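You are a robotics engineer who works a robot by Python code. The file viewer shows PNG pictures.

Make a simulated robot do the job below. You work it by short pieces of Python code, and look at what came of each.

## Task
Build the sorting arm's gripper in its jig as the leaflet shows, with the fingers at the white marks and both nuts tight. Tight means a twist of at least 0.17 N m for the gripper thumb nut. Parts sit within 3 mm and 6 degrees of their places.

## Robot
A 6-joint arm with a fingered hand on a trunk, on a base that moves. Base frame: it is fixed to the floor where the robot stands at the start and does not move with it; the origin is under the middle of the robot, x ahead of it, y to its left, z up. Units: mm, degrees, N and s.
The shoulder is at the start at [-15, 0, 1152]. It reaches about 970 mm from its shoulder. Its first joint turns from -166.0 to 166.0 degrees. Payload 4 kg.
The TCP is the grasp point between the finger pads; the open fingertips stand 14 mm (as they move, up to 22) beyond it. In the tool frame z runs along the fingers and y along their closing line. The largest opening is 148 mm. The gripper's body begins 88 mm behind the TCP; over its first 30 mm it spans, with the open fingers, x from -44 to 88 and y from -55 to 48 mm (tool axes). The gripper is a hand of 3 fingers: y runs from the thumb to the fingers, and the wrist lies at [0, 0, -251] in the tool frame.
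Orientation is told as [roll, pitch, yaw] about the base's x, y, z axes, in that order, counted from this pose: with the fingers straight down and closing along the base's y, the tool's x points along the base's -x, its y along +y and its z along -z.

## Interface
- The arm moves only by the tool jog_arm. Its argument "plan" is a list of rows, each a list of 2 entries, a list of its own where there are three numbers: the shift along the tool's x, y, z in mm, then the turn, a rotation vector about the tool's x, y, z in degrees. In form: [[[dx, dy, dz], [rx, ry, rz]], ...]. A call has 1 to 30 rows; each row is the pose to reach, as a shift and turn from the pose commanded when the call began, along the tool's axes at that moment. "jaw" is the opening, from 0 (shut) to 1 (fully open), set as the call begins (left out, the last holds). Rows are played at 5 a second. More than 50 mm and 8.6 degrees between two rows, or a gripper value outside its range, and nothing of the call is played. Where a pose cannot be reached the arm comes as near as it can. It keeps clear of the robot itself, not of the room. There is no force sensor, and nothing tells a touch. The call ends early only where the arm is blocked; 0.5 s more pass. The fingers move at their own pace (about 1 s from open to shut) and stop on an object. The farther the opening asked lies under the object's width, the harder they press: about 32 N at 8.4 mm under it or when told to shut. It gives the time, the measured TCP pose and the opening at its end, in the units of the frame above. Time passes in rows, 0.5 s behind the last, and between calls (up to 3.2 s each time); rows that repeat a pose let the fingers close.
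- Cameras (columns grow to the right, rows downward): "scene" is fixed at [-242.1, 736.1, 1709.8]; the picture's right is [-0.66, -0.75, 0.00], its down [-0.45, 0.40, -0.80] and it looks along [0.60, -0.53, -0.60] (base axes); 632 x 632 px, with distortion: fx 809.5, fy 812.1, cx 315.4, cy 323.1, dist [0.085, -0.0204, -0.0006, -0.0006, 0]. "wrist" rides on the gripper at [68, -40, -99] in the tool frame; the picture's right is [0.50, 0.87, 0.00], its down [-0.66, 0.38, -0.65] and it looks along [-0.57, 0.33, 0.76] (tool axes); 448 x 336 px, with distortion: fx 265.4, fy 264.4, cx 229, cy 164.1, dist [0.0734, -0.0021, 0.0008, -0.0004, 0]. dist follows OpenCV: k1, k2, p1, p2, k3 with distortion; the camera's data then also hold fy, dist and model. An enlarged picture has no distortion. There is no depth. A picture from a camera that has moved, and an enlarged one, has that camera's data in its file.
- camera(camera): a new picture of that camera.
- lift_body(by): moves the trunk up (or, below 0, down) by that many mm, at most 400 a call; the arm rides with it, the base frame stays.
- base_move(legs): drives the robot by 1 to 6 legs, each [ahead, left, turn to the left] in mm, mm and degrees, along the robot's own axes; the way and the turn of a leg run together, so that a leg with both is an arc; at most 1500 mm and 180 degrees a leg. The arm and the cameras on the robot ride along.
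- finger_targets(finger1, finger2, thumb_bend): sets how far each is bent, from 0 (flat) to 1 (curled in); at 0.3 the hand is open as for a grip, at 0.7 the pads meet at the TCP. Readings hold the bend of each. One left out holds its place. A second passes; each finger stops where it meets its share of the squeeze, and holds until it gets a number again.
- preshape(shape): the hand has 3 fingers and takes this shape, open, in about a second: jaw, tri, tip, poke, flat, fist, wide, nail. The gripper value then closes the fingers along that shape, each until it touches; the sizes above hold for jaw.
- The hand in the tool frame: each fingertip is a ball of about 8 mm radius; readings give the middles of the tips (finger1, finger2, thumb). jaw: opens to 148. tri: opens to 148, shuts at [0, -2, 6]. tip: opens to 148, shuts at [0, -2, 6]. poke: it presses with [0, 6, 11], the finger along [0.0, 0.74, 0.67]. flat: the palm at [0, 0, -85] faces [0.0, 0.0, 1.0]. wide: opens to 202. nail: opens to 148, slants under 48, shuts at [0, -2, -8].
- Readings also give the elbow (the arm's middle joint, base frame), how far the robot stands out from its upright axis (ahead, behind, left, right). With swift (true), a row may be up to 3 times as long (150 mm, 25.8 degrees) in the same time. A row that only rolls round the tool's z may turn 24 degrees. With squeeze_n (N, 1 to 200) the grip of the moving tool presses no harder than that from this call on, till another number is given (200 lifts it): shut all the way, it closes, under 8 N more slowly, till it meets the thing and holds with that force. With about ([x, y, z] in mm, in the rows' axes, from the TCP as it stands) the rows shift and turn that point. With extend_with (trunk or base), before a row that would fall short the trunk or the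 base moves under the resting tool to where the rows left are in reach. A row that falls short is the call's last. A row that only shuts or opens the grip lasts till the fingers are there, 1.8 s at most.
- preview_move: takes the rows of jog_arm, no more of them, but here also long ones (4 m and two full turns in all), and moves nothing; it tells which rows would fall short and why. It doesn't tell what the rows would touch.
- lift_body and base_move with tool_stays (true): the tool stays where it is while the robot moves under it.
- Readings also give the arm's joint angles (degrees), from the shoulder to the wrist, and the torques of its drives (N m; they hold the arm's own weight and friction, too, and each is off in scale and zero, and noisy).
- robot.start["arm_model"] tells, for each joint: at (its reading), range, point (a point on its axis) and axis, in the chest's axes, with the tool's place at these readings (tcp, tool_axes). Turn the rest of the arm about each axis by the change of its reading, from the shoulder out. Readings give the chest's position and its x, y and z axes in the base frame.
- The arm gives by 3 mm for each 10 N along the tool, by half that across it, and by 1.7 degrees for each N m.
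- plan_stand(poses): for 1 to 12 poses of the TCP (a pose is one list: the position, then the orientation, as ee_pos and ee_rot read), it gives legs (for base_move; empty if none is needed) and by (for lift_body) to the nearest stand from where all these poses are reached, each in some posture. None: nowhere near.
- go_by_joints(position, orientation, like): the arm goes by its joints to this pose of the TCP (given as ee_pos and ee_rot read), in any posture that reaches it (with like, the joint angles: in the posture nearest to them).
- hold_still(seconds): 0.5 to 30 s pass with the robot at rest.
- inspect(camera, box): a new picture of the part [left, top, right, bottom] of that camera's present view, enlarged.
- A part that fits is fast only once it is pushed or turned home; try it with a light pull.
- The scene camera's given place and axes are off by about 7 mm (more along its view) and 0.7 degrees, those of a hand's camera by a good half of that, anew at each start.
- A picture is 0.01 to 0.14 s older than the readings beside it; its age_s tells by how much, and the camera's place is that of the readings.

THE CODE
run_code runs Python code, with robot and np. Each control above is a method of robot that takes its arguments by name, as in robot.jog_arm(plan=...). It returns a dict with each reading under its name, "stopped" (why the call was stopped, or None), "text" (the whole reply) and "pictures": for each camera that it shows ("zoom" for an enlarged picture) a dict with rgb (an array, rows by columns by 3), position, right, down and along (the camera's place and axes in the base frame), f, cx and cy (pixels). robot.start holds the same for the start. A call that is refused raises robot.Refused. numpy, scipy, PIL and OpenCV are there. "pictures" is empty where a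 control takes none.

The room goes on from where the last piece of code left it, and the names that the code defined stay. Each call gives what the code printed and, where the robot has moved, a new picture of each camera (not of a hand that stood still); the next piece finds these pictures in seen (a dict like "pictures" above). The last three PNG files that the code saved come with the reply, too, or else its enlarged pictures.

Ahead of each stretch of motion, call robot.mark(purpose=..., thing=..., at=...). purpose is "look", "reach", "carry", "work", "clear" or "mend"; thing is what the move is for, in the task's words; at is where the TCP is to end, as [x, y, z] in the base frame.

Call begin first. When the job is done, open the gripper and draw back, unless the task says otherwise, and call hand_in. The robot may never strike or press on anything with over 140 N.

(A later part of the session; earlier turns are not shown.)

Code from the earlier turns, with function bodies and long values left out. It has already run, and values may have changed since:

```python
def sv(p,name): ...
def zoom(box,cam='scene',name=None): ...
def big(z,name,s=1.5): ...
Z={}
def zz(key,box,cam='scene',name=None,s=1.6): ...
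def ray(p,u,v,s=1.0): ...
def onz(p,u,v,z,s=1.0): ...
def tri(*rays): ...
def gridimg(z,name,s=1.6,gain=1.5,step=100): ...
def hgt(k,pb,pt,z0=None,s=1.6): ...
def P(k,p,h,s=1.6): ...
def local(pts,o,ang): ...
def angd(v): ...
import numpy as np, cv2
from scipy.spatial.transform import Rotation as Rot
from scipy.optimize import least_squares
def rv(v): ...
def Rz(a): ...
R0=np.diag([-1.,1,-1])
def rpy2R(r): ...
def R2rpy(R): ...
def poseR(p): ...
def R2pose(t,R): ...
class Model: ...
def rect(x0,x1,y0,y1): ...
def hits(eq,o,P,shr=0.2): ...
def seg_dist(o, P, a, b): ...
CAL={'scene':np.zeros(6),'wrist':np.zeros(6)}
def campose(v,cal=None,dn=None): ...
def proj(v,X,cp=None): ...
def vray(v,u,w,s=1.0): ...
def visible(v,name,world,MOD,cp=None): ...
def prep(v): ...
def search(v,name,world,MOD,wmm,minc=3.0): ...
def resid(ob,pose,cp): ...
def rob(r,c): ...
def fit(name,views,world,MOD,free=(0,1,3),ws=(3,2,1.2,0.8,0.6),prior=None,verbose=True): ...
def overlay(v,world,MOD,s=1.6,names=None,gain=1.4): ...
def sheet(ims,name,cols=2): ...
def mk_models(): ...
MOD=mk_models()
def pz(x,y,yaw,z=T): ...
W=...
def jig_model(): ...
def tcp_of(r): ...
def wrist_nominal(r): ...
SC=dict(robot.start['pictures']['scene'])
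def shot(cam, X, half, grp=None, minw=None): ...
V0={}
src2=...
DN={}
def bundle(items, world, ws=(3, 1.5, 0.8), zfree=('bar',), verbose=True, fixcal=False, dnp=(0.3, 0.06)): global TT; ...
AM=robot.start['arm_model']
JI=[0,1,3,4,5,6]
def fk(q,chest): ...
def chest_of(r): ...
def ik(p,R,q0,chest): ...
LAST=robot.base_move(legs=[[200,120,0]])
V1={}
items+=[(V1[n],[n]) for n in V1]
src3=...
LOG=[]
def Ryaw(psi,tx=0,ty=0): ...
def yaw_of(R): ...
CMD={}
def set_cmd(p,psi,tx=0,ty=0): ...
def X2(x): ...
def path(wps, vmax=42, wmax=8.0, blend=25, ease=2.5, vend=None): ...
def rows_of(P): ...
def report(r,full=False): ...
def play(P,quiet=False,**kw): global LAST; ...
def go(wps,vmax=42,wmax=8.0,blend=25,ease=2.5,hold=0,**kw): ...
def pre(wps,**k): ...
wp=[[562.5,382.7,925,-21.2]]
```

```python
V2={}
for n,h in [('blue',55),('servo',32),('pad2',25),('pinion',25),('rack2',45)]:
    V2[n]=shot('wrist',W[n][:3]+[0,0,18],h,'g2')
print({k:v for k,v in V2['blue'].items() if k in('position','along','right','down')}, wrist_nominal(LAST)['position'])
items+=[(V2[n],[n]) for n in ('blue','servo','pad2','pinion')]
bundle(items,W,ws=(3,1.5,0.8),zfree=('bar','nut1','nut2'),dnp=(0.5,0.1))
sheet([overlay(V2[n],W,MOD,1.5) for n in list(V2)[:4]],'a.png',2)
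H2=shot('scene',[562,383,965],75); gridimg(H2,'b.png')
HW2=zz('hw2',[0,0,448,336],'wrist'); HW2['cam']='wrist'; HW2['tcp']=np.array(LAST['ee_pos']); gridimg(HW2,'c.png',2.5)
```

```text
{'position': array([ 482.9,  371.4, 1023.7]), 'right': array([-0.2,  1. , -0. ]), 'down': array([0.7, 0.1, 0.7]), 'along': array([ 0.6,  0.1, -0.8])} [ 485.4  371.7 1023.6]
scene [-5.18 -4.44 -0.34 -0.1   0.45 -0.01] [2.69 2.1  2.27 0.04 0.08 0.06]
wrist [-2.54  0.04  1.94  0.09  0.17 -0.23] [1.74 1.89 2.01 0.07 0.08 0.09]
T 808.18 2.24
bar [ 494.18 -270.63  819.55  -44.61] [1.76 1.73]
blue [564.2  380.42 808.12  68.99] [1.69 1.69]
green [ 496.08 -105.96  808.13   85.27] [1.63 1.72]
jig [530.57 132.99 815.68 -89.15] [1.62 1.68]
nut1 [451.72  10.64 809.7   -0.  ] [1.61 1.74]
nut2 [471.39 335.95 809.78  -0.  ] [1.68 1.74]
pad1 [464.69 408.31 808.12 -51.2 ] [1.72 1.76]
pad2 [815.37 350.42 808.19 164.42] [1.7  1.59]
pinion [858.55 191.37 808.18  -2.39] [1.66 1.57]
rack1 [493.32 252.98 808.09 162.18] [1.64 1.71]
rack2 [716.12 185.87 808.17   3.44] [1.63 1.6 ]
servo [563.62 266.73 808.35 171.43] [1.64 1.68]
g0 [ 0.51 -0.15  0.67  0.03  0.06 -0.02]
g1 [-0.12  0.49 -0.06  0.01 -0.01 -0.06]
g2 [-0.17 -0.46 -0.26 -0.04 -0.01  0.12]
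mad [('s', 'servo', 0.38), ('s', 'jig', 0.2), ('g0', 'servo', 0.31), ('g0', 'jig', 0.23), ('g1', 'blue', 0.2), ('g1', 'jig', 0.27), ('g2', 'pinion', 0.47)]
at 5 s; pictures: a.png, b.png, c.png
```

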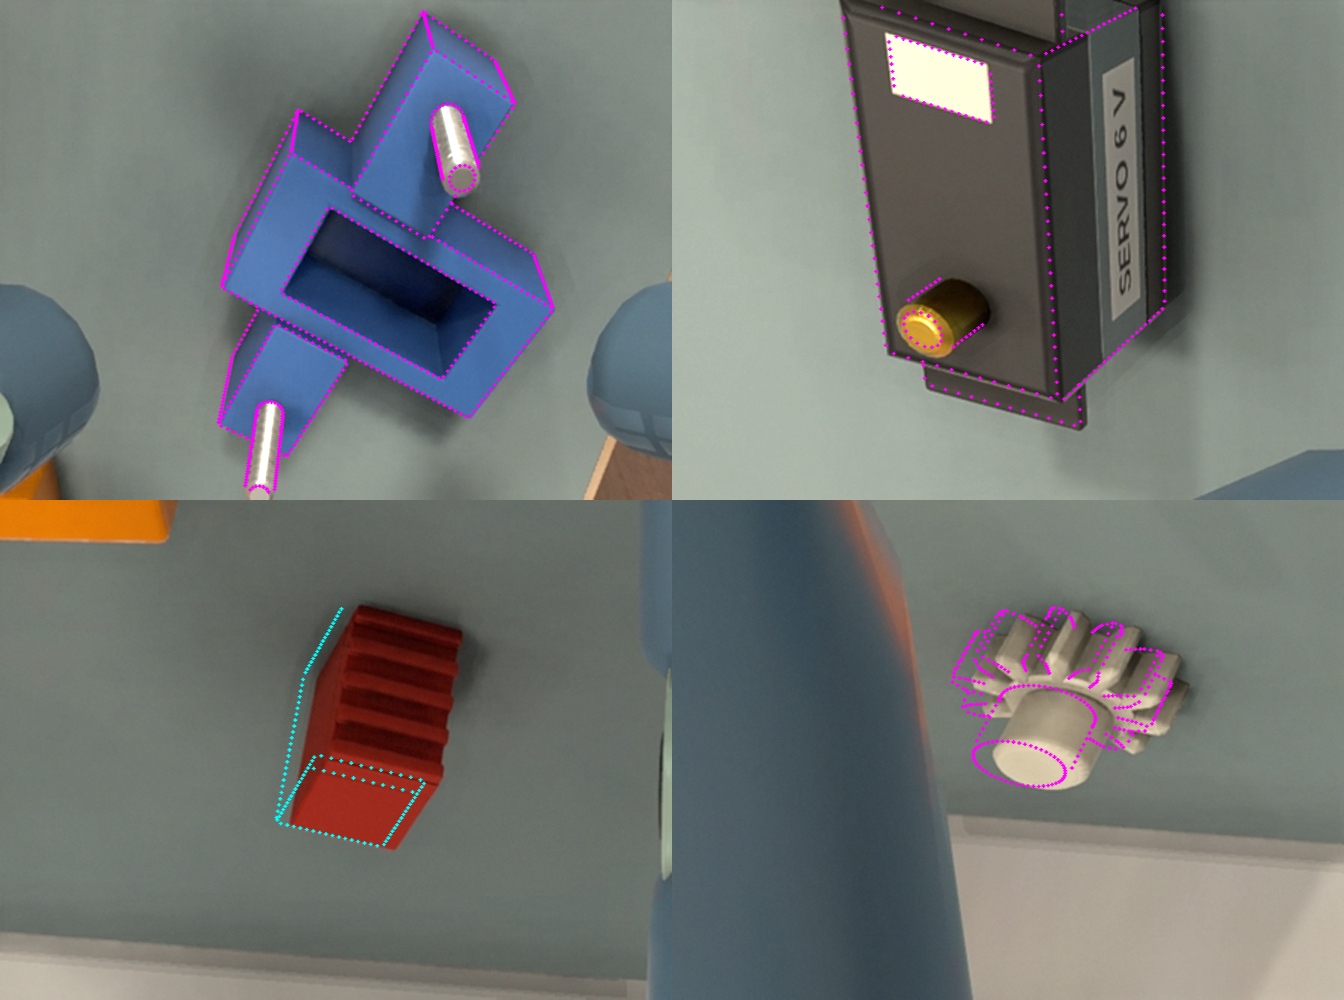

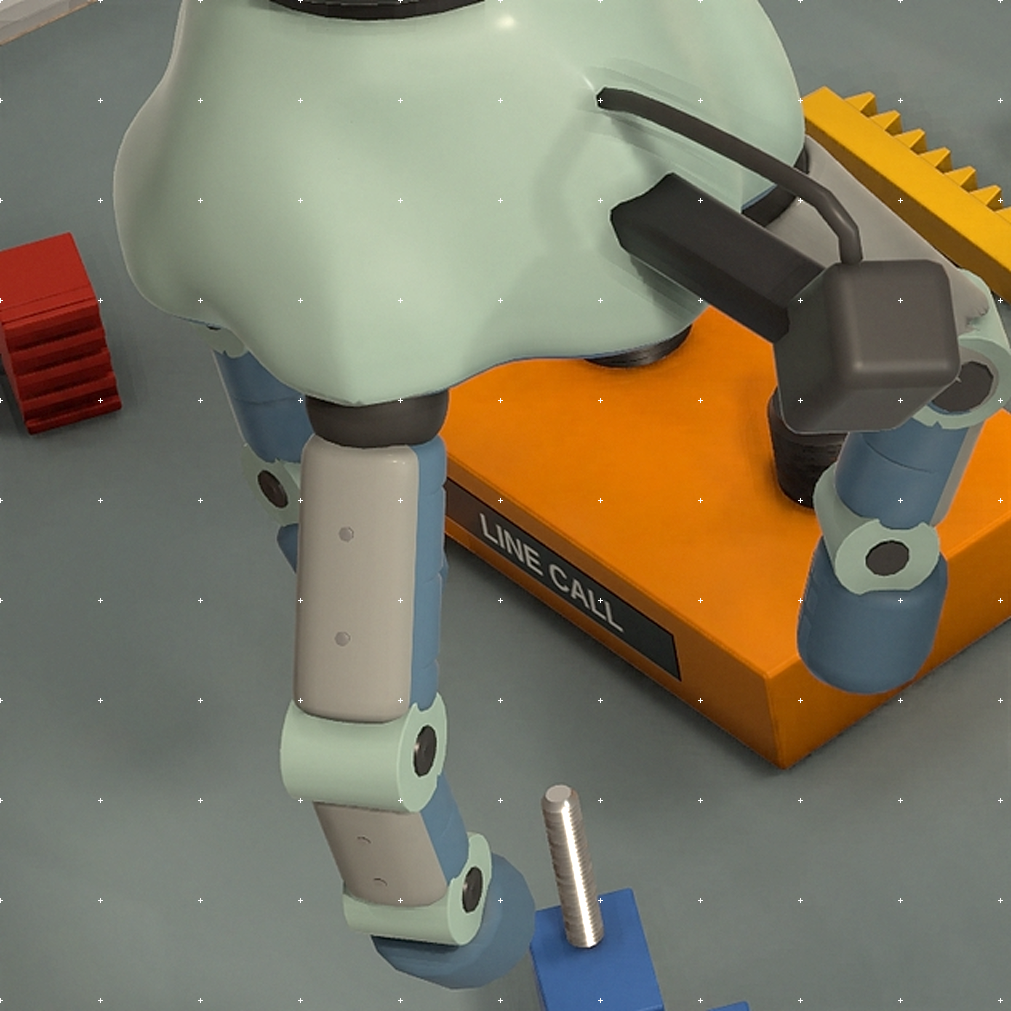

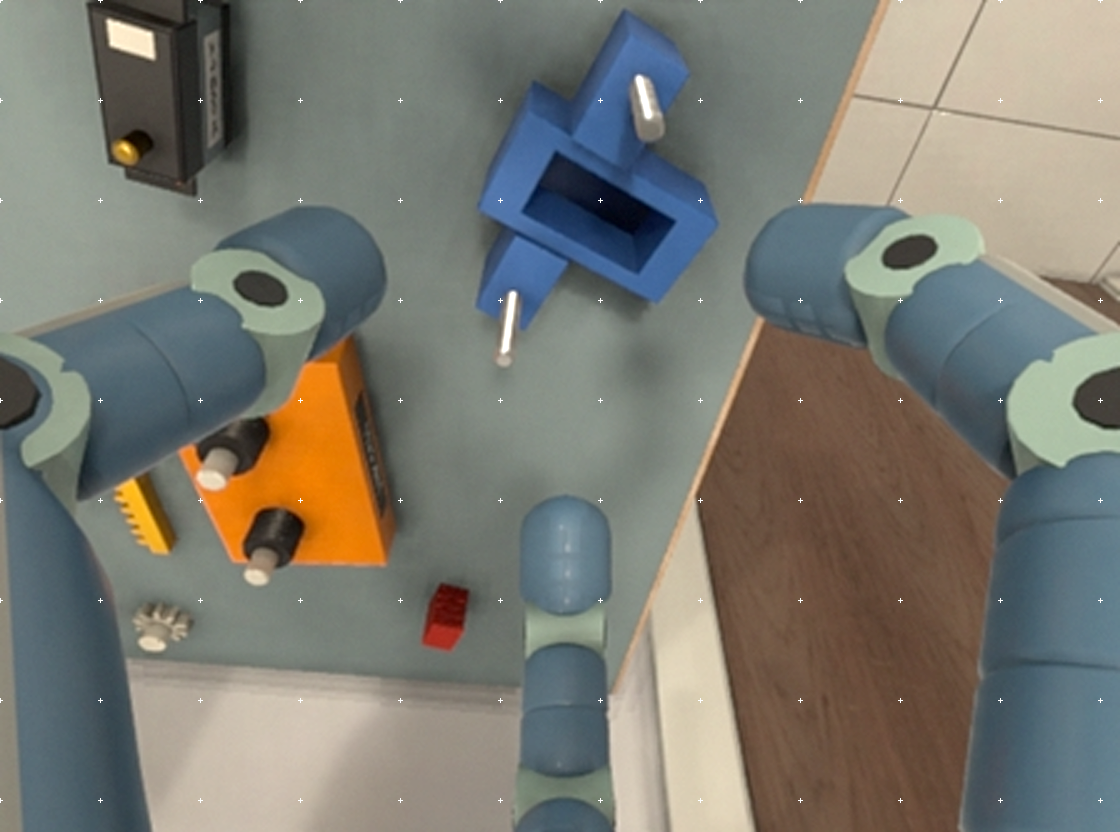

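```python
src4=r'''
_r=np.array([0.5,0.866,0]); _a=np.array([-0.567,0.327,0.756]); _a-=_r*(_a@_r); _a/=np.linalg.norm(_a); _r/=np.linalg.norm(_r); _d=np.cross(_a,_r)
MOUNT=(np.array([68.,-40,-99]),np.array([_r,_d,_a]).T)
def tool_est(r=None,x=None,w=0.5):
    r=r or LAST; x=CMD['x'] if x is None else x
    p,R=tcp_of(r); pc,Rc=X2(x); e=Rot.from_matrix(R@Rc.T).as_rotvec()
    return pc+w*(p-pc), Rot.from_rotvec(w*e).as_matrix()@Rc
def setpose(v,p,R):
    v['position']=p+R@MOUNT[0]; A=R@MOUNT[1]; v['right'],v['down'],v['along']=A.T; v['tcp']=p.copy(); v['Rt']=R.copy()
def wrist_nominal(r=None):
    w=robot.start['pictures']['wrist']; v={k:w[k] for k in ('f','fy','cx','cy','dist')}; v['cam']='wrist'
    setpose(v,*tool_est()); return v
def shot(cam,X,half,grp=None,minw=None):
    v=SC if cam=='scene' else wrist_nominal()
    uv,d=proj(v,np.array(X,float)); u,w=uv[0]; Wd,H=(632,632) if cam=='scene' else (448,336)
    hh=max(half*v['f']/d[0],(minw or (80 if cam=='scene' else 56))/2); hw=hh*Wd/H
    if hh>H/2: hh=H/2; hw=Wd/2
    u=np.clip(u,hw,Wd-hw); w=np.clip(w,hh,H-hh)
    z=robot.inspect(camera=cam,box=[int(max(0,u-hw)),int(max(0,w-hh)),int(min(Wd,u+hw)),int(min(H,w+hh))])['pictures']['zoom']
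    z['cam']=cam; z['grp']=grp; z['tips']=np.array(LAST['fingertips'],float)
    if cam=='wrist': setpose(z,*tool_est())
    else: z['tcp'],z['Rt']=tool_est()
    if 'caps_of' in globals(): z['caps']=caps_of(z['tcp'],z['Rt'],z['tips'])
    return z
def fitview(its,world,ws=(5,3,1.5,0.8),dn0=None,pr=(1.0,0.25),verbose=True):
    dn=np.zeros(6) if dn0 is None else dn0.copy()
    for w in ws:
        for v,_ in its: v['dn']=dn
        obs=[o for v,ns in its for o in (search(v,n,world,MOD,w) for n in ns) if o]
        def f(x):
            cp=campose(its[0][0],None,x)
            return np.concatenate([rob(resid(o,world[o['name']],cp),max(0.2,w/4))*o['w']/0.25/np.sqrt(max(len(o['P']),20)/20) for o in obs]+[x/np.repeat(pr,3)])
        dn=least_squares(f,dn,method='lm').x
    for v,_ in its: v['dn']=dn
    DN[its[0][0]['grp']]=dn
    if verbose: print('view offset',np.round(dn,2).tolist(),[(o['name'],len(o['P']),round(float(np.median(abs(resid(o,world[o['name']],campose(o['v']))))),2)) for o in obs])
    return dn
'''
exec(src4)
for v in V0.values(): setpose(v,np.array([253.8,-151.1,1138.0]),Ryaw(0))
for v in V1.values(): setpose(v,np.array([454.1,-29.4,1137.7]),Ryaw(0.2))
for v in list(V2.values())+[HW2]: setpose(v,*tool_est())
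CAL['wrist']=np.zeros(6)
for g in ('g0','g1','g2'): fitview([(v,n) for v,n in items if v.get('grp')==g],W,ws=(7,5,3,1.5,0.8),pr=(3,0.6))
bundle(items,W,ws=(1.5,1.0,0.8),zfree=('bar','nut1','nut2'),dnp=(0.4,0.08))
sheet([overlay(V2[n],W,MOD,1.5) for n in list(V2)[:4]],'a.png',2)
# finger joint caps in the tool frame (wrist picture)
HW2['dn']=DN['g2']
def totool(v,X):
    dn=v.get('dn',np.zeros(6)); return (rv(dn[3:])@v['Rt']).T@(X-v['tcp']-dn[:3])
def onplane(v,u,w,s,n,c):
    o,d=vray(v,u,w,s); o2=totool(v,o); d2=totool(v,o+d)-o2; return o2+d2*(c-n@o2)/(n@d2)
for nm,px in [('thumb dip',(260,288)),('thumb pip',(3,395))]:
    print(nm,[onplane(HW2,*px,2.5,np.array([1.,0,0]),c) for c in (9,10,11)])
nn=np.array([0.5,-0.866,0]); rr=np.array([0.866,0.5,0])
for nm,px in [('f1 dip',(909,252)),('f1 pip',(1112,398))]:
    print(nm,[(round(onplane(HW2,*px,2.5,nn,c)@rr,1),round(onplane(HW2,*px,2.5,nn,c)[2],1)) for c in (9,10,11)])
for nm,px in [('thumb dip',(887,557)),('thumb pip',(962,387))]:
    H2['tcp'],H2['Rt']=tool_est(); print('scene',nm,[onplane(H2,*px,1.6,np.array([1.,0,0]),c) for c in (9,10,11)])
for nm,px,pw in [('thumb dip',(887,557),(260,288)),('f1 dip',(473,889),(909,252)),('f1 pip',(425,750),(1112,398))]:
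    X,e=tri(vray(H2,*px,1.6),vray(HW2,*pw,2.5)); q=totool(HW2,X); print(nm,q,(q@rr,q@nn),e)
```

```text
view offset [2.44, 0.21, -1.84, -0.14, 0.13, 0.28] [('blue', 629, 0.19), ('servo', 263, 0.3), ('green', 834, 0.12), ('jig', 590, 0.24), ('rack1', 357, 0.11), ('pad1', 119, 0.08), ('nut1', 214, 0.17), ('nut2', 203, 0.19), ('pad2', 102, 0.06), ('bar', 325, 0.12)]
view offset [0.85, 0.29, -2.63, -0.07, 0.15, 0.27] [('blue', 624, 0.21), ('servo', 265, 0.2), ('jig', 550, 0.25), ('rack1', 367, 0.11), ('nut1', 211, 0.16), ('nut2', 212, 0.12), ('pad2', 119, 0.04), ('rack2', 306, 0.17)]
view offset [-0.03, -0.33, -3.06, -0.5, 0.07, -0.01] [('blue', 644, 0.15), ('servo', 229, 0.14), ('pad2', 113, 0.06), ('pinion', 330, 0.2)]
scene [-2.79 -7.72  0.23 -0.18  0.3   0.04] [2.66 2.06 2.2  0.04 0.08 0.05]
wrist [-1.28  0.17  3.35  0.07 -0.02 -0.24] [1.66 1.85 1.96 0.06 0.08 0.08]
T 808.17 2.23
bar [ 496.82 -271.09  818.94  -44.67] [1.62 1.67]
blue [566.88 379.88 808.11  68.9 ] [1.56 1.61]
green [ 498.38 -106.25  808.12   85.28] [1.5  1.65]
jig [533.07 132.59 815.65 -89.14] [1.48 1.62]
nut1 [453.94  10.28 809.79  -0.  ] [1.48 1.68]
nut2 [473.95 335.36 809.72  -0.  ] [1.56 1.68]
pad1 [467.27 407.73 808.09 -51.21] [1.59 1.7 ]
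pad2 [818.74 350.33 808.19 164.33] [1.55 1.48]
pinion [861.6  191.41 808.16  -2.66] [1.52 1.45]
rack1 [495.74 252.46 808.08 162.26] [1.52 1.65]
rack2 [719.03 185.62 808.15   3.45] [1.49 1.5 ]
servo [565.95 266.17 808.38 171.38] [1.51 1.61]
g0 [1.37 0.39 0.29 0.01 0.04 0.06]
g1 [-0.31  0.23 -0.06  0.06  0.03  0.04]
g2 [-0.09 -0.31 -0.07 -0.08 -0.02 -0.05]
mad [('s', 'servo', 0.32), ('s', 'jig', 0.2), ('g0', 'servo', 0.34), ('g0', 'jig', 0.28), ('g1', 'blue', 0.21), ('g1', 'jig', 0.25)]
thumb dip [array([  9. , -51.6, -24.5]), array([ 10. , -51.4, -25.8]), array([ 11. , -51.2, -27.1])]
thumb pip [array([  9. , -63.6, -52.4]), array([ 10. , -63.2, -53.2]), array([ 11. , -62.8, -54. ])]
f1 dip [(np.float64(53.8), np.float64(-16.7)), (np.float64(53.5), np.float64(-18.0)), (np.float64(53.2), np.float64(-19.4))]
f1 pip [(np.float64(59.5), np.float64(-49.7)), (np.float64(59.1), np.float64(-50.5)), (np.float64(58.7), np.float64(-51.3))]
scene thumb dip [array([  9. , -52. , -24.3]), array([ 10. , -51.9, -25.2]), array([ 11. , -51.8, -26.1])]
scene thumb pip [array([  9. , -66.6, -53.6]), array([ 10. , -66.5, -54.5]), array([ 11. , -66.3, -55.3])]
thumb dip [  8.6 -51.7 -24. ] (np.float64(-18.42362274037137), np.float64(49.08998815219935)) [0.0227077835765994, 0.022707783576671074]
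f1 dip [ 51.4  17.7 -18.6] (np.float64(53.384577000134), np.float64(10.38828929424286)) [0.011183216635328602, 0.011183216635227438]
f1 pip [ 56.2  20.3 -51.1] (np.float64(58.846556243375346), np.float64(10.552695088845297)) [0.12898550326222935, 0.12898550326203986]
at 5 s; pictures: a.png
```

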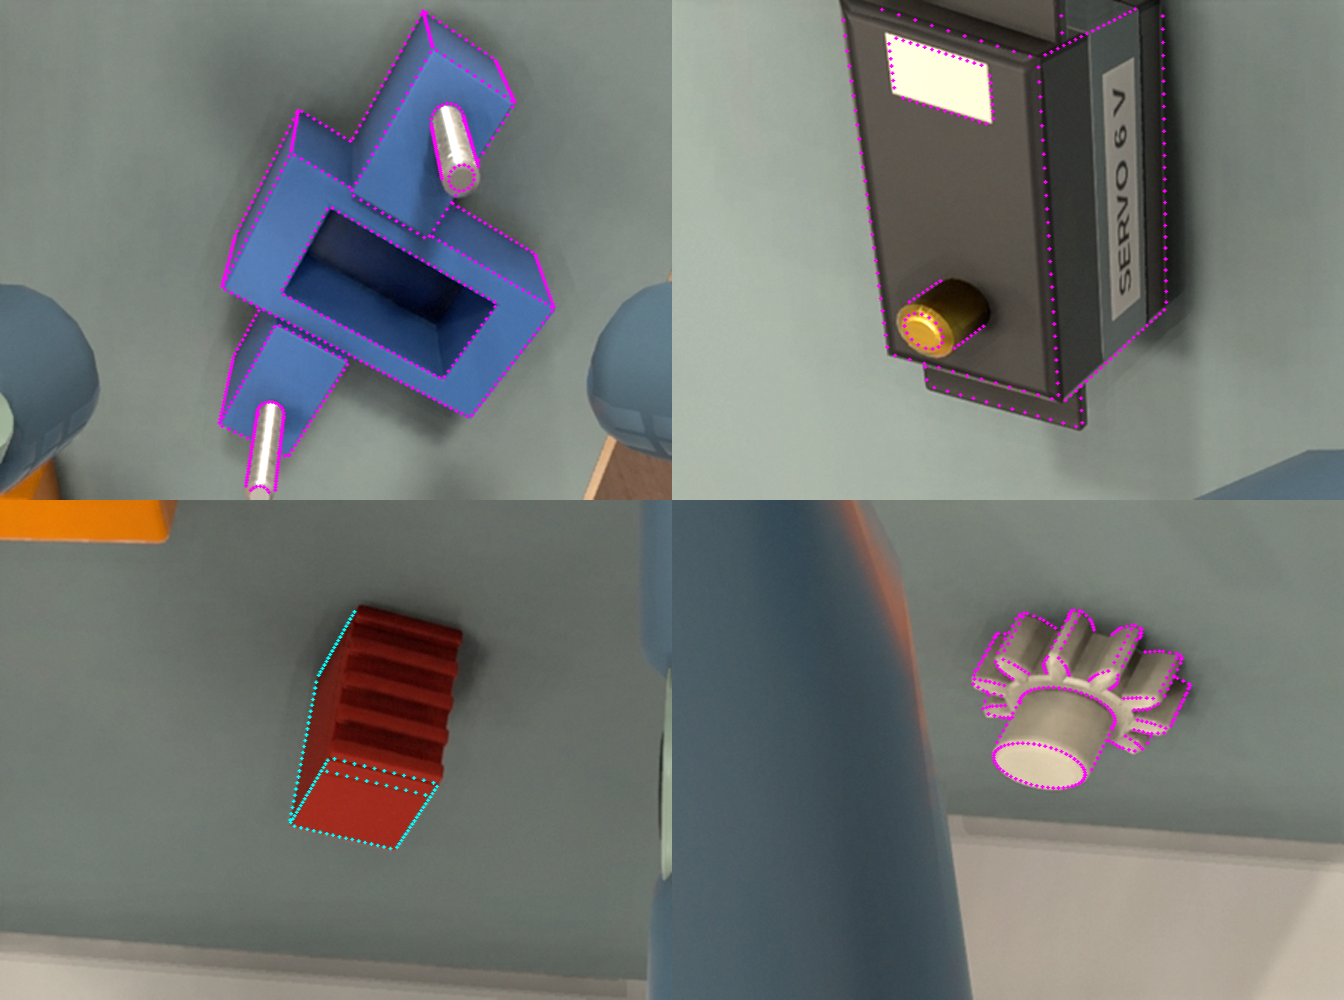

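```python
def ball_outline(v,C,r,n=60):
    p,R=campose(v); d=C-p; D=np.linalg.norm(d); d/=D; a=np.cross(d,[0.3,0.2,1]); a/=np.linalg.norm(a); b=np.cross(d,a)
    rr_=r*np.sqrt(1-(r/D)**2); c=C-d*r*r/D; t=np.arange(n)*2*np.pi/n
    return proj(v,c+rr_*(np.outer(np.cos(t),a)+np.outer(np.sin(t),b)))[0]
def tool2w(v,q,dn=None):
    dn=v.get('dn',np.zeros(6)) if dn is None else dn; return v['tcp']+dn[:3]+rv(dn[3:])@v['Rt']@np.array(q,float)
def draw_tips(im,v,tips,s,dn=None,rs=(8,)):
    for q in tips:
        for r in rs:
            for u in ball_outline(v,tool2w(v,q,dn),r): cv2.circle(im,tuple(int(round(((x+.5)*s-.5)*4)) for x in u),4,(255,255,0),-1,cv2.LINE_AA,2)
    return im
tips=np.array([[36.9,21.3,6],[-36.9,21.3,6],[0,-42.7,6]])
TV=[]
for q in tips:
    v=shot('wrist',tool2w(HW2,q+[0,0,-5]),20,'g2'); v['dn']=DN['g2']; TV.append(v)
ims=[draw_tips(overlay(v,W,MOD,1.4,[]),v,tips,1.4) for v in TV]
sheet(ims,'a.png',2)
sheet([draw_tips(overlay(H2,W,MOD,1.6,['blue']),H2,tips,1.6,DN['g2'])],'b.png')
```

```text
at 5 s; pictures: a.png, b.png
```

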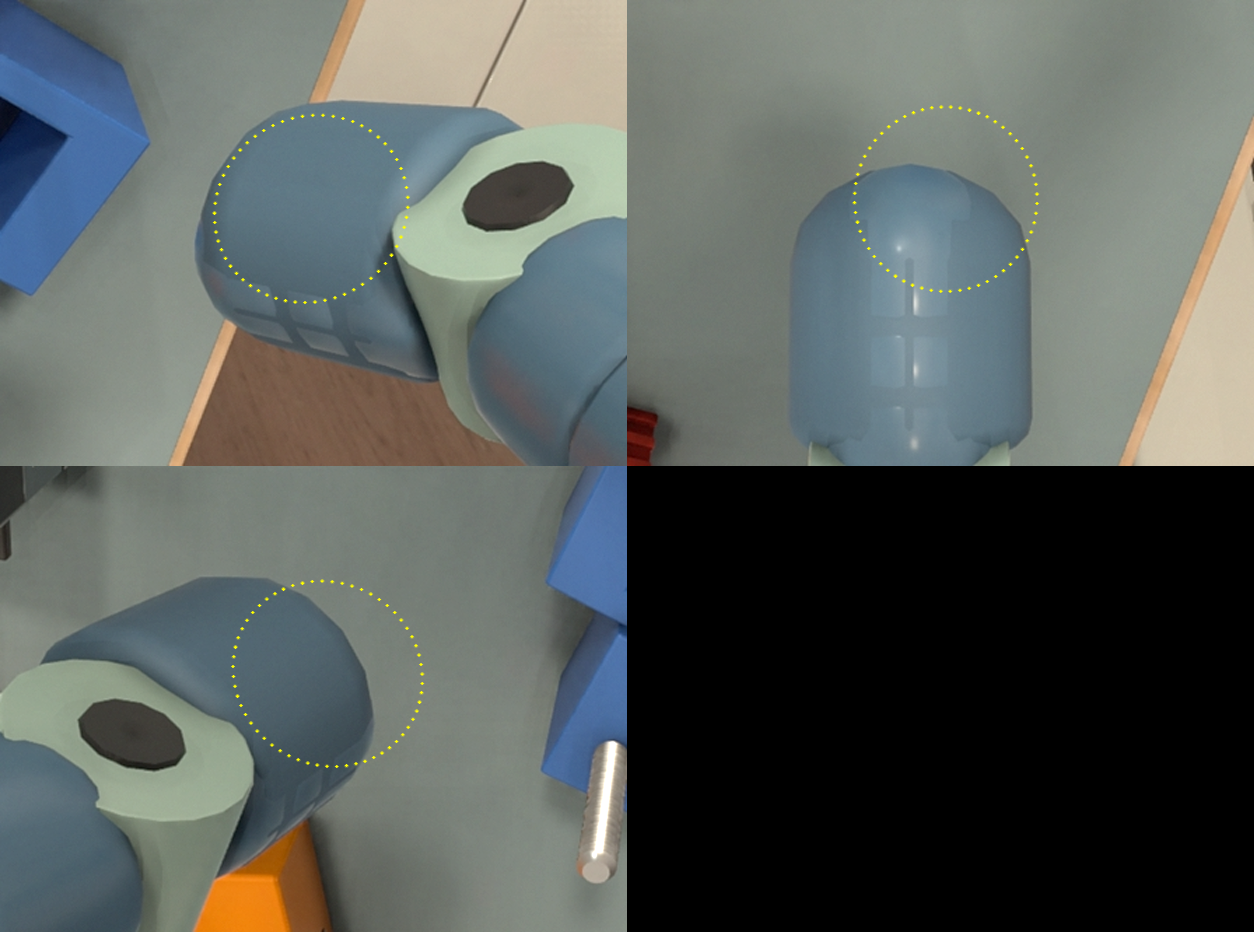

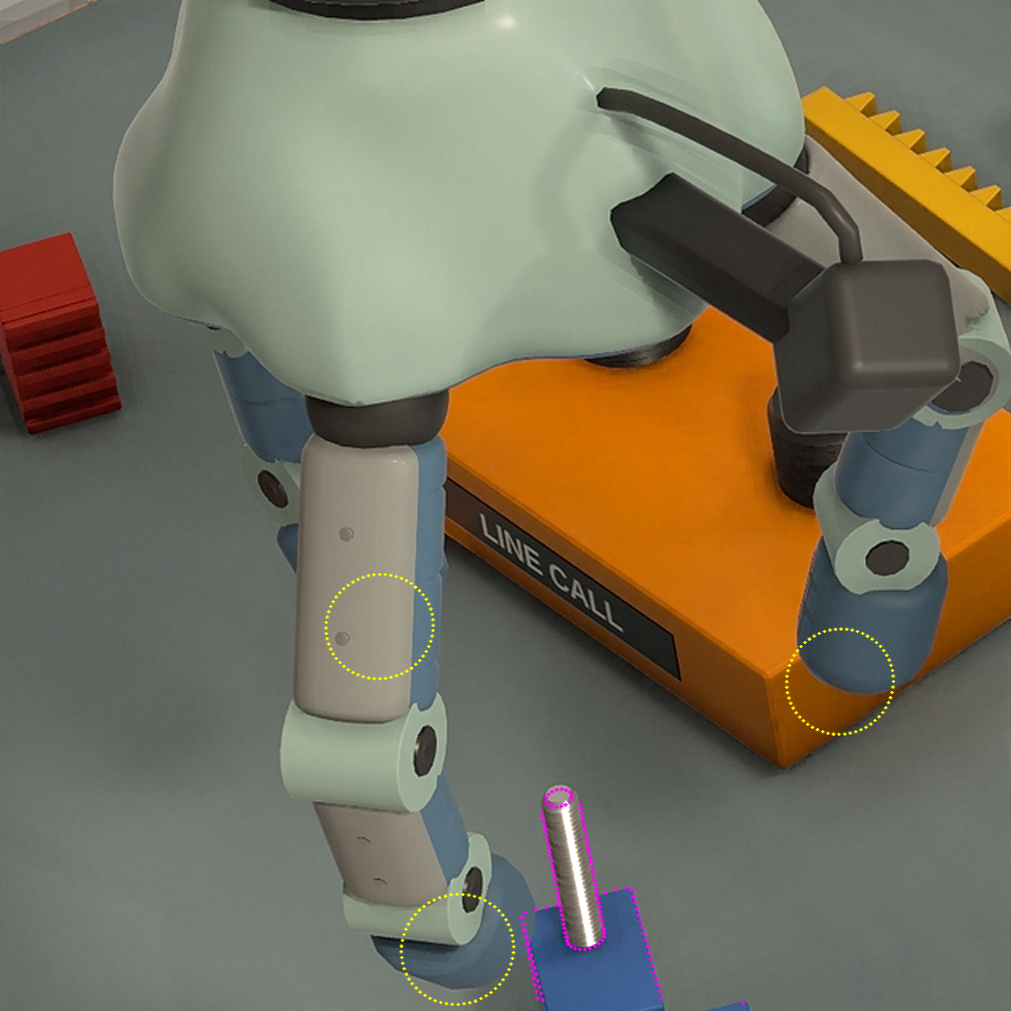

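```python
src2b=src2.replace("x[6:9]/2.5,x[9:12]/0.3]","x[6:9]/np.array([2.2,2.2,3.2]),x[9:12]/0.3,((MOUNT[1]@x[6:9])[:2]-WXY)/WXYS]").replace("DN={}\n","")
WXY=(MOUNT[1]@CAL['wrist'][:3])[:2]+[1.7,1.9]; WXYS=0.6; print(WXY)
exec(src2b)
bundle(items,W,ws=(1.0,0.8),zfree=('bar','nut1','nut2'),dnp=(0.4,0.08))
def at(n,q,world=None):
    p=(world or W)[n]; return p[:3]+poseR(p)@np.array(q,float)
g=at('blue',[3.2,0,23+6]); print(g)
robot.mark(purpose='reach',thing='blue holder of the gripper',at=g.tolist())
go([[g[0],g[1],885,W['blue'][3]-90],[*g,W['blue'][3]-90]],vmax=25)
a=shot('wrist',at('blue',[5,0,25]),60,'g3'); b=shot('scene',at('blue',[5,0,35]),60)
fitview([(a,['blue'])],W,ws=(3,1.5,0.8))
sheet([draw_tips(overlay(a,W,MOD,1.9,['blue']),a,a['tips'],1.9),draw_tips(overlay(b,W,MOD,1.2,['blue']),b,b['tips'],1.2,DN['g3'])],'a.png')
```

```text
[-1.  2.]
scene [-4.06 -6.26 -1.65 -0.19  0.33  0.08] [1.72 2.02 1.72 0.04 0.08 0.04]
wrist [ 0.92 -0.55  3.61  0.06 -0.05 -0.2 ] [0.56 1.54 1.81 0.06 0.07 0.08]
T 807.43 2.32
bar [ 495.37 -269.38  818.24  -44.73] [0.91 0.71]
blue [566.13 381.76 807.37  68.86] [0.71 0.66]
green [ 497.11 -104.51  807.39   85.22] [0.73 0.66]
jig [532.08 134.37 814.9  -89.18] [0.66 0.63]
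nut1 [452.77  12.08 809.07  -0.  ] [0.66 0.64]
nut2 [473.11 337.29 808.98  -0.  ] [0.7  0.67]
pad1 [466.5  409.7  807.34 -51.26] [0.73 0.69]
pad2 [818.12 352.   807.46 164.28] [0.78 0.75]
pinion [860.85 193.   807.43  -2.62] [0.79 0.78]
rack1 [494.83 254.33 807.35 162.22] [0.67 0.65]
rack2 [718.18 187.29 807.41   3.41] [0.71 0.68]
servo [565.1  268.02 807.69 171.33] [0.67 0.65]
g0 [1.35 0.6  0.25 0.02 0.05 0.06]
g1 [-0.2   0.3  -0.06  0.06  0.02  0.04]
g2 [-0.18 -0.46 -0.05 -0.09 -0.01 -0.05]
mad [('s', 'servo', 0.31), ('s', 'jig', 0.22), ('g0', 'servo', 0.32), ('g0', 'jig', 0.28), ('g1', 'blue', 0.23), ('g1', 'jig', 0.27)]
[567.3 384.7 836.4]
t 7.1 stopped None cmd [567.29 384.75 836.37 -21.14   0.     0.  ] dpos [ 0.01 -0.65 -0.27] drot [-0.09  0.04 -0.06]
   gap 69.4 jaw bend [0.51, 0.51, 0.51] tips [[37.0, 20.4, 6.1], [-37.0, 20.3, 5.9], [0.3, -42.9, 5.5]] q [-34.1, 40.4, 0.0, 111.2, -8.2, 24.0, -27.1] tq [-0.72, -17.2, -0.17, -4.3, 0.14, 0.0, -0.04]
view offset [-0.04, 0.03, 1.08, -0.09, -0.05, -0.08] [('blue', 662, 0.15)]
at 7 s; pictures: scene, wrist, a.png
```

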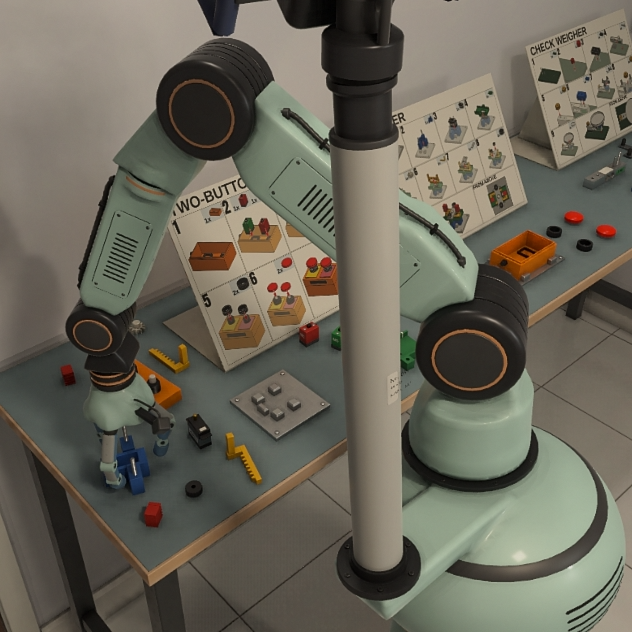

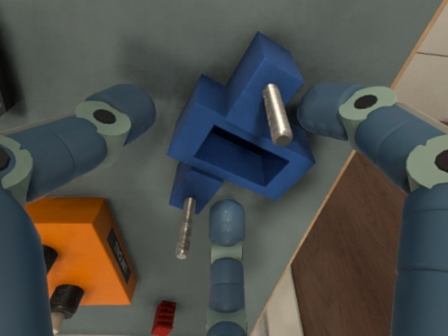

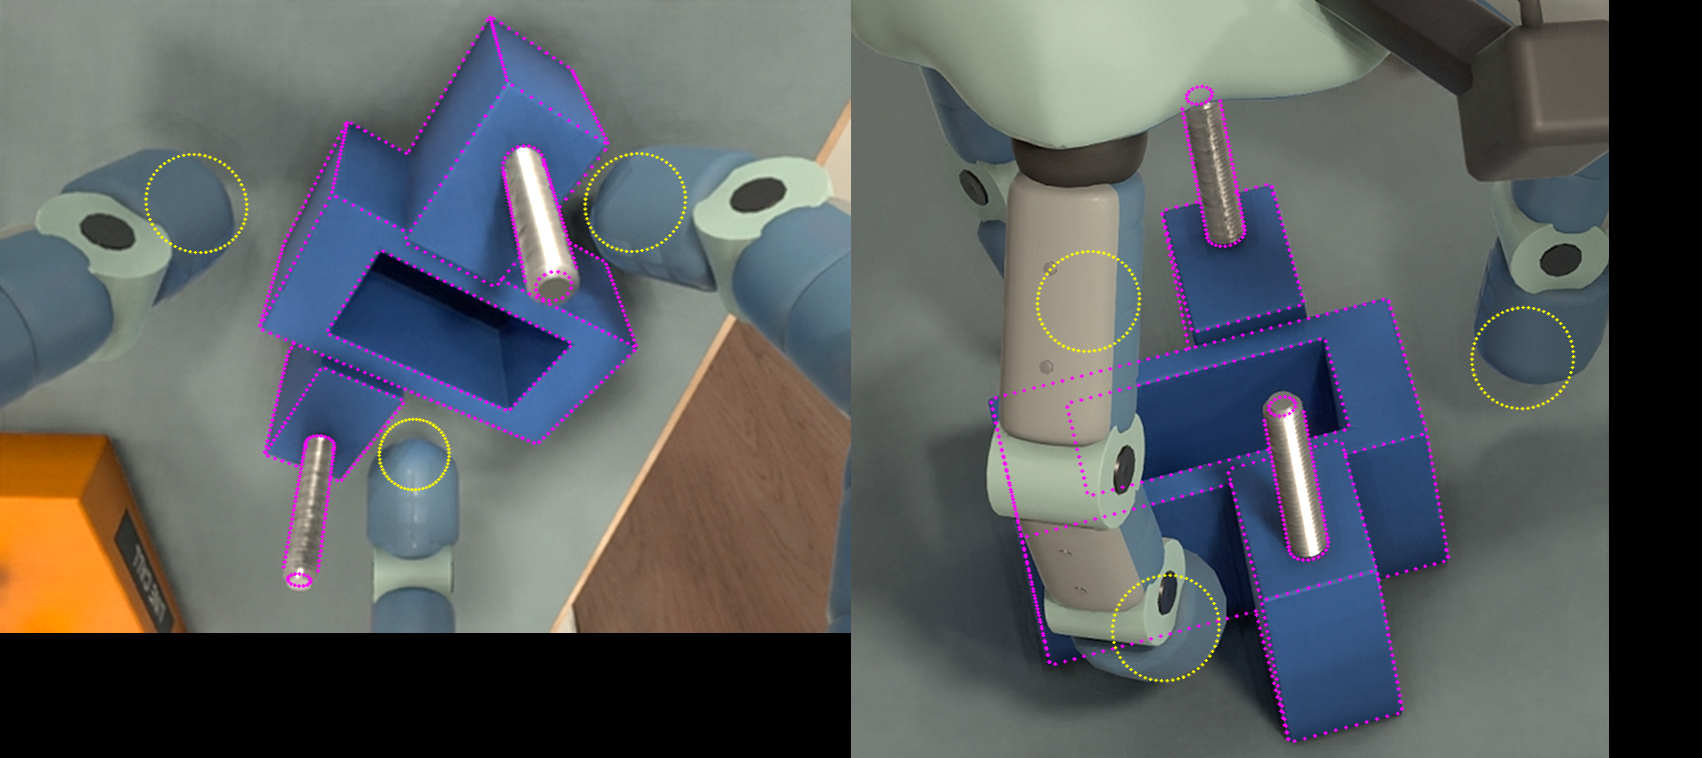

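```python
V3=a; items.append((V3,['blue']))
for v in TV+[HW2]: v['dn']=DN['g2']
X,e=tri(vray(H2,868,622,1.6),vray(TV[2],255,700-466,1.4)); print('thumb',totool(HW2,X),e)
X,e=tri(vray(H2,455,908,1.6),vray(TV[0],318,222,1.4)); q=totool(HW2,X); print('f1',q,q@rr,q@nn,e)
for nm,px,pw in [('thumb dip',(887,557),(260,288)),('f1 dip',(473,889),(909,252)),('f1 pip',(425,750),(1112,398))]:
    X,e=tri(vray(H2,*px,1.6),vray(HW2,*pw,2.5)); q=totool(HW2,X); print(nm,q,(q@rr,q@nn),e)
c1=shot('scene',tool2w(V3,[0,-45,-10]),25,minw=50); c2=shot('scene',tool2w(V3,[39,22,-10]),25,minw=50)
sheet([draw_tips(overlay(c,W,MOD,1.3,[]),c,c['tips'],1.3,DN['g3']) for c in (c1,c2)],'a.png')
# the open hand at the start, seen from the side by the scene camera
F0=dict(Z['f_a']); F0['tcp']=np.array([253.8,-151.1,1138.0]); F0['Rt']=Ryaw(0); F1=dict(Z['f_b']); F1['tcp']=F0['tcp']; F1['Rt']=F0['Rt']
t0=np.array([[71,41,6],[-71,41,6],[0,-82,6.]])
sheet([draw_tips(overlay(c,W,MOD,1.3,[]),c,t0,1.3,DN['g0']) for c in (F0,F1)],'b.png')
```

```text
thumb [  5.5 -45.6  -7.5] [0.6952717917687689, 0.6952717917686327]
f1 [39.  21.3 -0.8] 44.40880577628324 1.0971765066062764 [1.2768570110398452, 1.276857011040067]
thumb dip [ 10.  -50.1 -23.3] (np.float64(-16.39960921299364), np.float64(48.36882776544987)) [0.054556163162685856, 0.05455616316269989]
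f1 dip [ 52.8  19.4 -17.9] (np.float64(55.41184318212653), np.float64(9.607462032085337)) [0.00868686685199041, 0.008686866852235227]
f1 pip [ 57.6  22.  -50.5] (np.float64(60.86721652307676), np.float64(9.779824827829577)) [0.13581491594038606, 0.1358149159403161]
at 7 s; pictures: a.png, b.png
```

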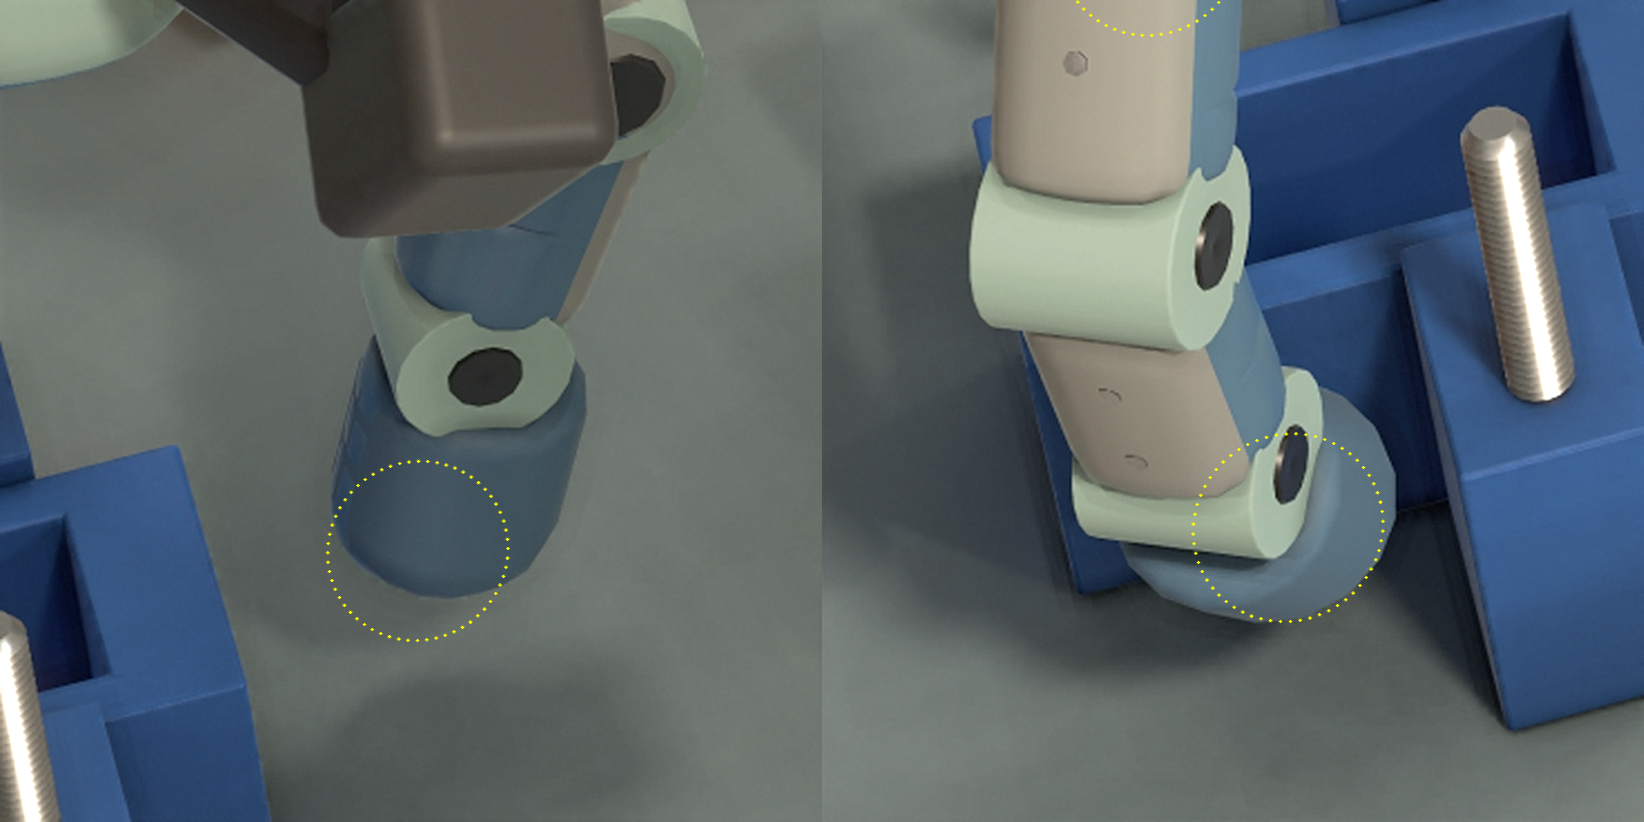

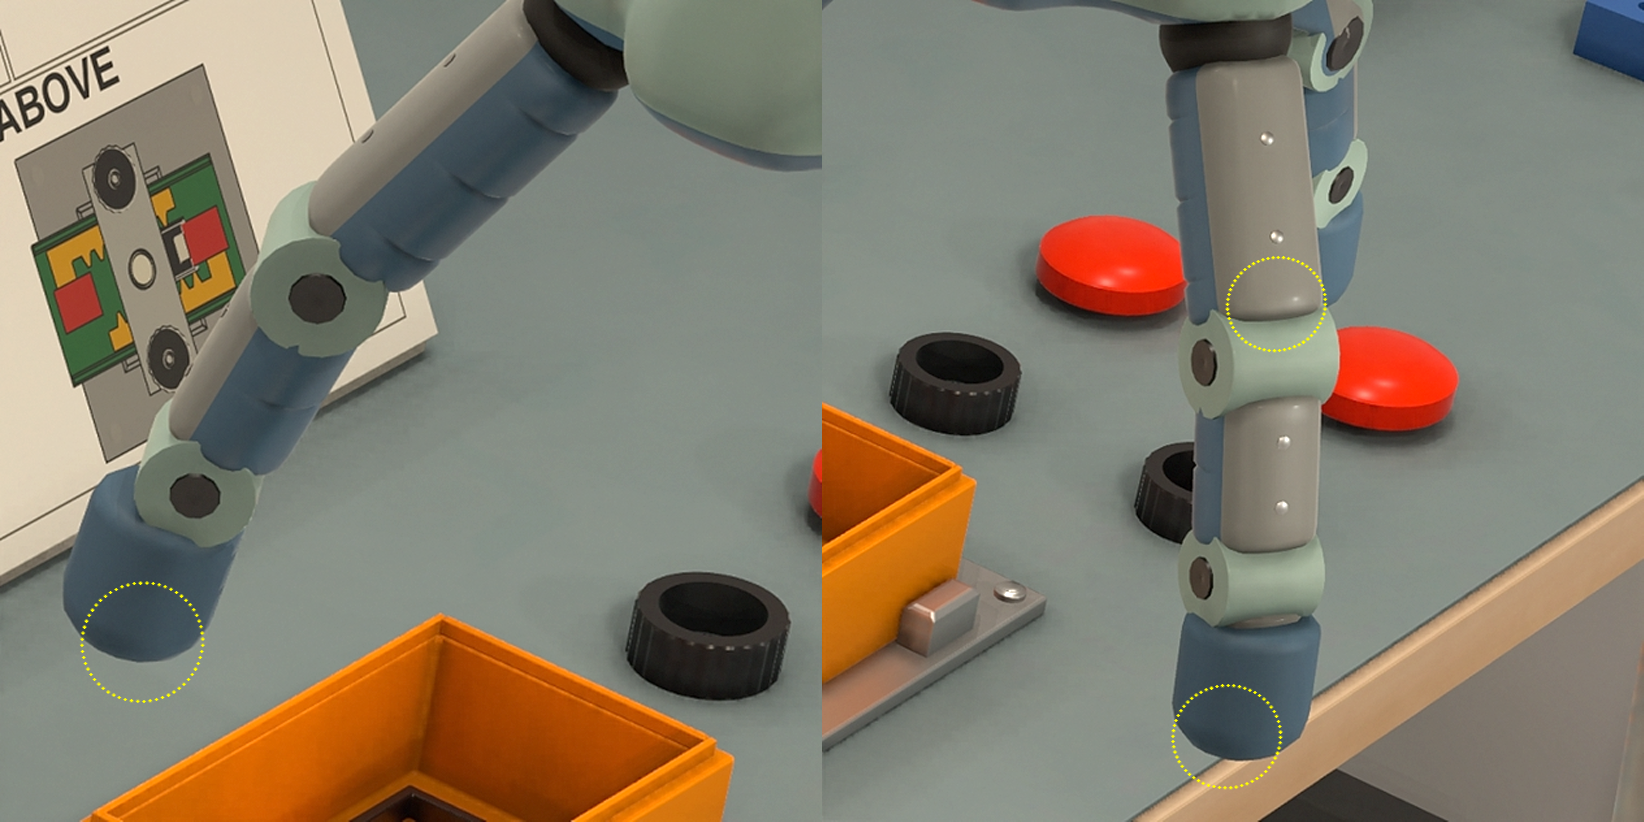

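```python
def axes_of(r):
    q=r['joint angles']; R=np.eye(3); t=np.zeros(3); out=[]; cp,cR=chest_of(r)
    for i in JI:
        a=np.array(AM['axis'][i]); a=a/np.linalg.norm(a); c=np.array(AM['point'][i]); out.append((cp+cR@(R@c+t),cR@R@a))
        Q=rv(a*(q[i]-AM['at'][i])); t=R@(c-Q@c)+t; R=R@Q
    return out
ax=axes_of(LAST); print(ax[1],ax[2],ax[4],LAST['elbow'],tool2w(V3,[0,0,-250.7]))
D1=shot('scene',ax[4][0]+40*ax[4][1],50); D2=shot('scene',ax[2][0]+50*ax[2][1],65); D3=shot('scene',ax[1][0]+50*ax[1][1],65)
def ring(v):
    im=v['rgb'].astype(float); m=(im[...,0]-im[...,2]>28)&(im[...,0]>1.25*im[...,1])&(im[...,0]<1.75*im[...,1])&(im[...,2]>0.35*im[...,0])
    n,lab,st,_=cv2.connectedComponentsWithStats(cv2.dilate(m.astype(np.uint8),np.ones((3,3))))
    best=None
    for k in range(1,n):
        if st[k,4]<400: continue
        ys,xs=np.nonzero((lab==k)&m); e=cv2.fitEllipse(np.stack([xs,ys],1).astype(np.float32))
        d=np.hypot(e[0][0]-316,e[0][1]-316)
        if best is None or d<best[0]: best=(d,e)
    return best[1]
ims=[]
for v,(c,a),nm in ((D1,(tool2w(V3,[0,0,-250.7]),ax[4][1]),'wrist'),(D2,ax[2],'elbow'),(D3,ax[1],'shoulder')):
    e=ring(v); o,d=vray(v,*e[0]); n=np.cross(d,a); n/=np.linalg.norm(n); n*=np.sign(n[2])
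    X,_=tri((o,d),(c,a)); print(nm,e,'seen minus known',(o-c)@n,'along n',np.round(n,2).tolist(),'offset',(X-c)@a)
    im=overlay(v,W,MOD,1,[]); cv2.ellipse(im,e,(0,255,0),1); ims.append(im)
sheet(ims,'a.png',3)
```

```text
(array([ 184.8,  121.6, 1153. ]), array([-0.6,  0.8,  0.1])) (array([ 434.3,  274.8, 1389.5]), array([-0.6,  0.8,  0.1])) (array([ 568.1,  386.1, 1088.6]), array([-0.7,  0.7, -0. ])) [438.0, 275.4, 1386.9] [ 567.1  385.  1088. ]
wrist ((332.2934875488281, 280.30462646484375), (218.25030517578125, 304.1316833496094), 114.48609924316406) seen minus known 2.242068836841111 along n [0.64, 0.57, 0.51] offset 30.920353233061753
elbow ((329.4132995605469, 292.07073974609375), (280.454833984375, 331.93341064453125), 140.3022003173828) seen minus known 2.1791936628599027 along n [0.59, 0.35, 0.73] offset 39.53555923634071
shoulder ((322.24444580078125, 316.14093017578125), (306.4020690917969, 382.1806640625), 99.2381591796875) seen minus known -0.6937566964476277 along n [0.83, 0.56, 0.01] offset 49.234606483850186
at 7 s; pictures: a.png
```

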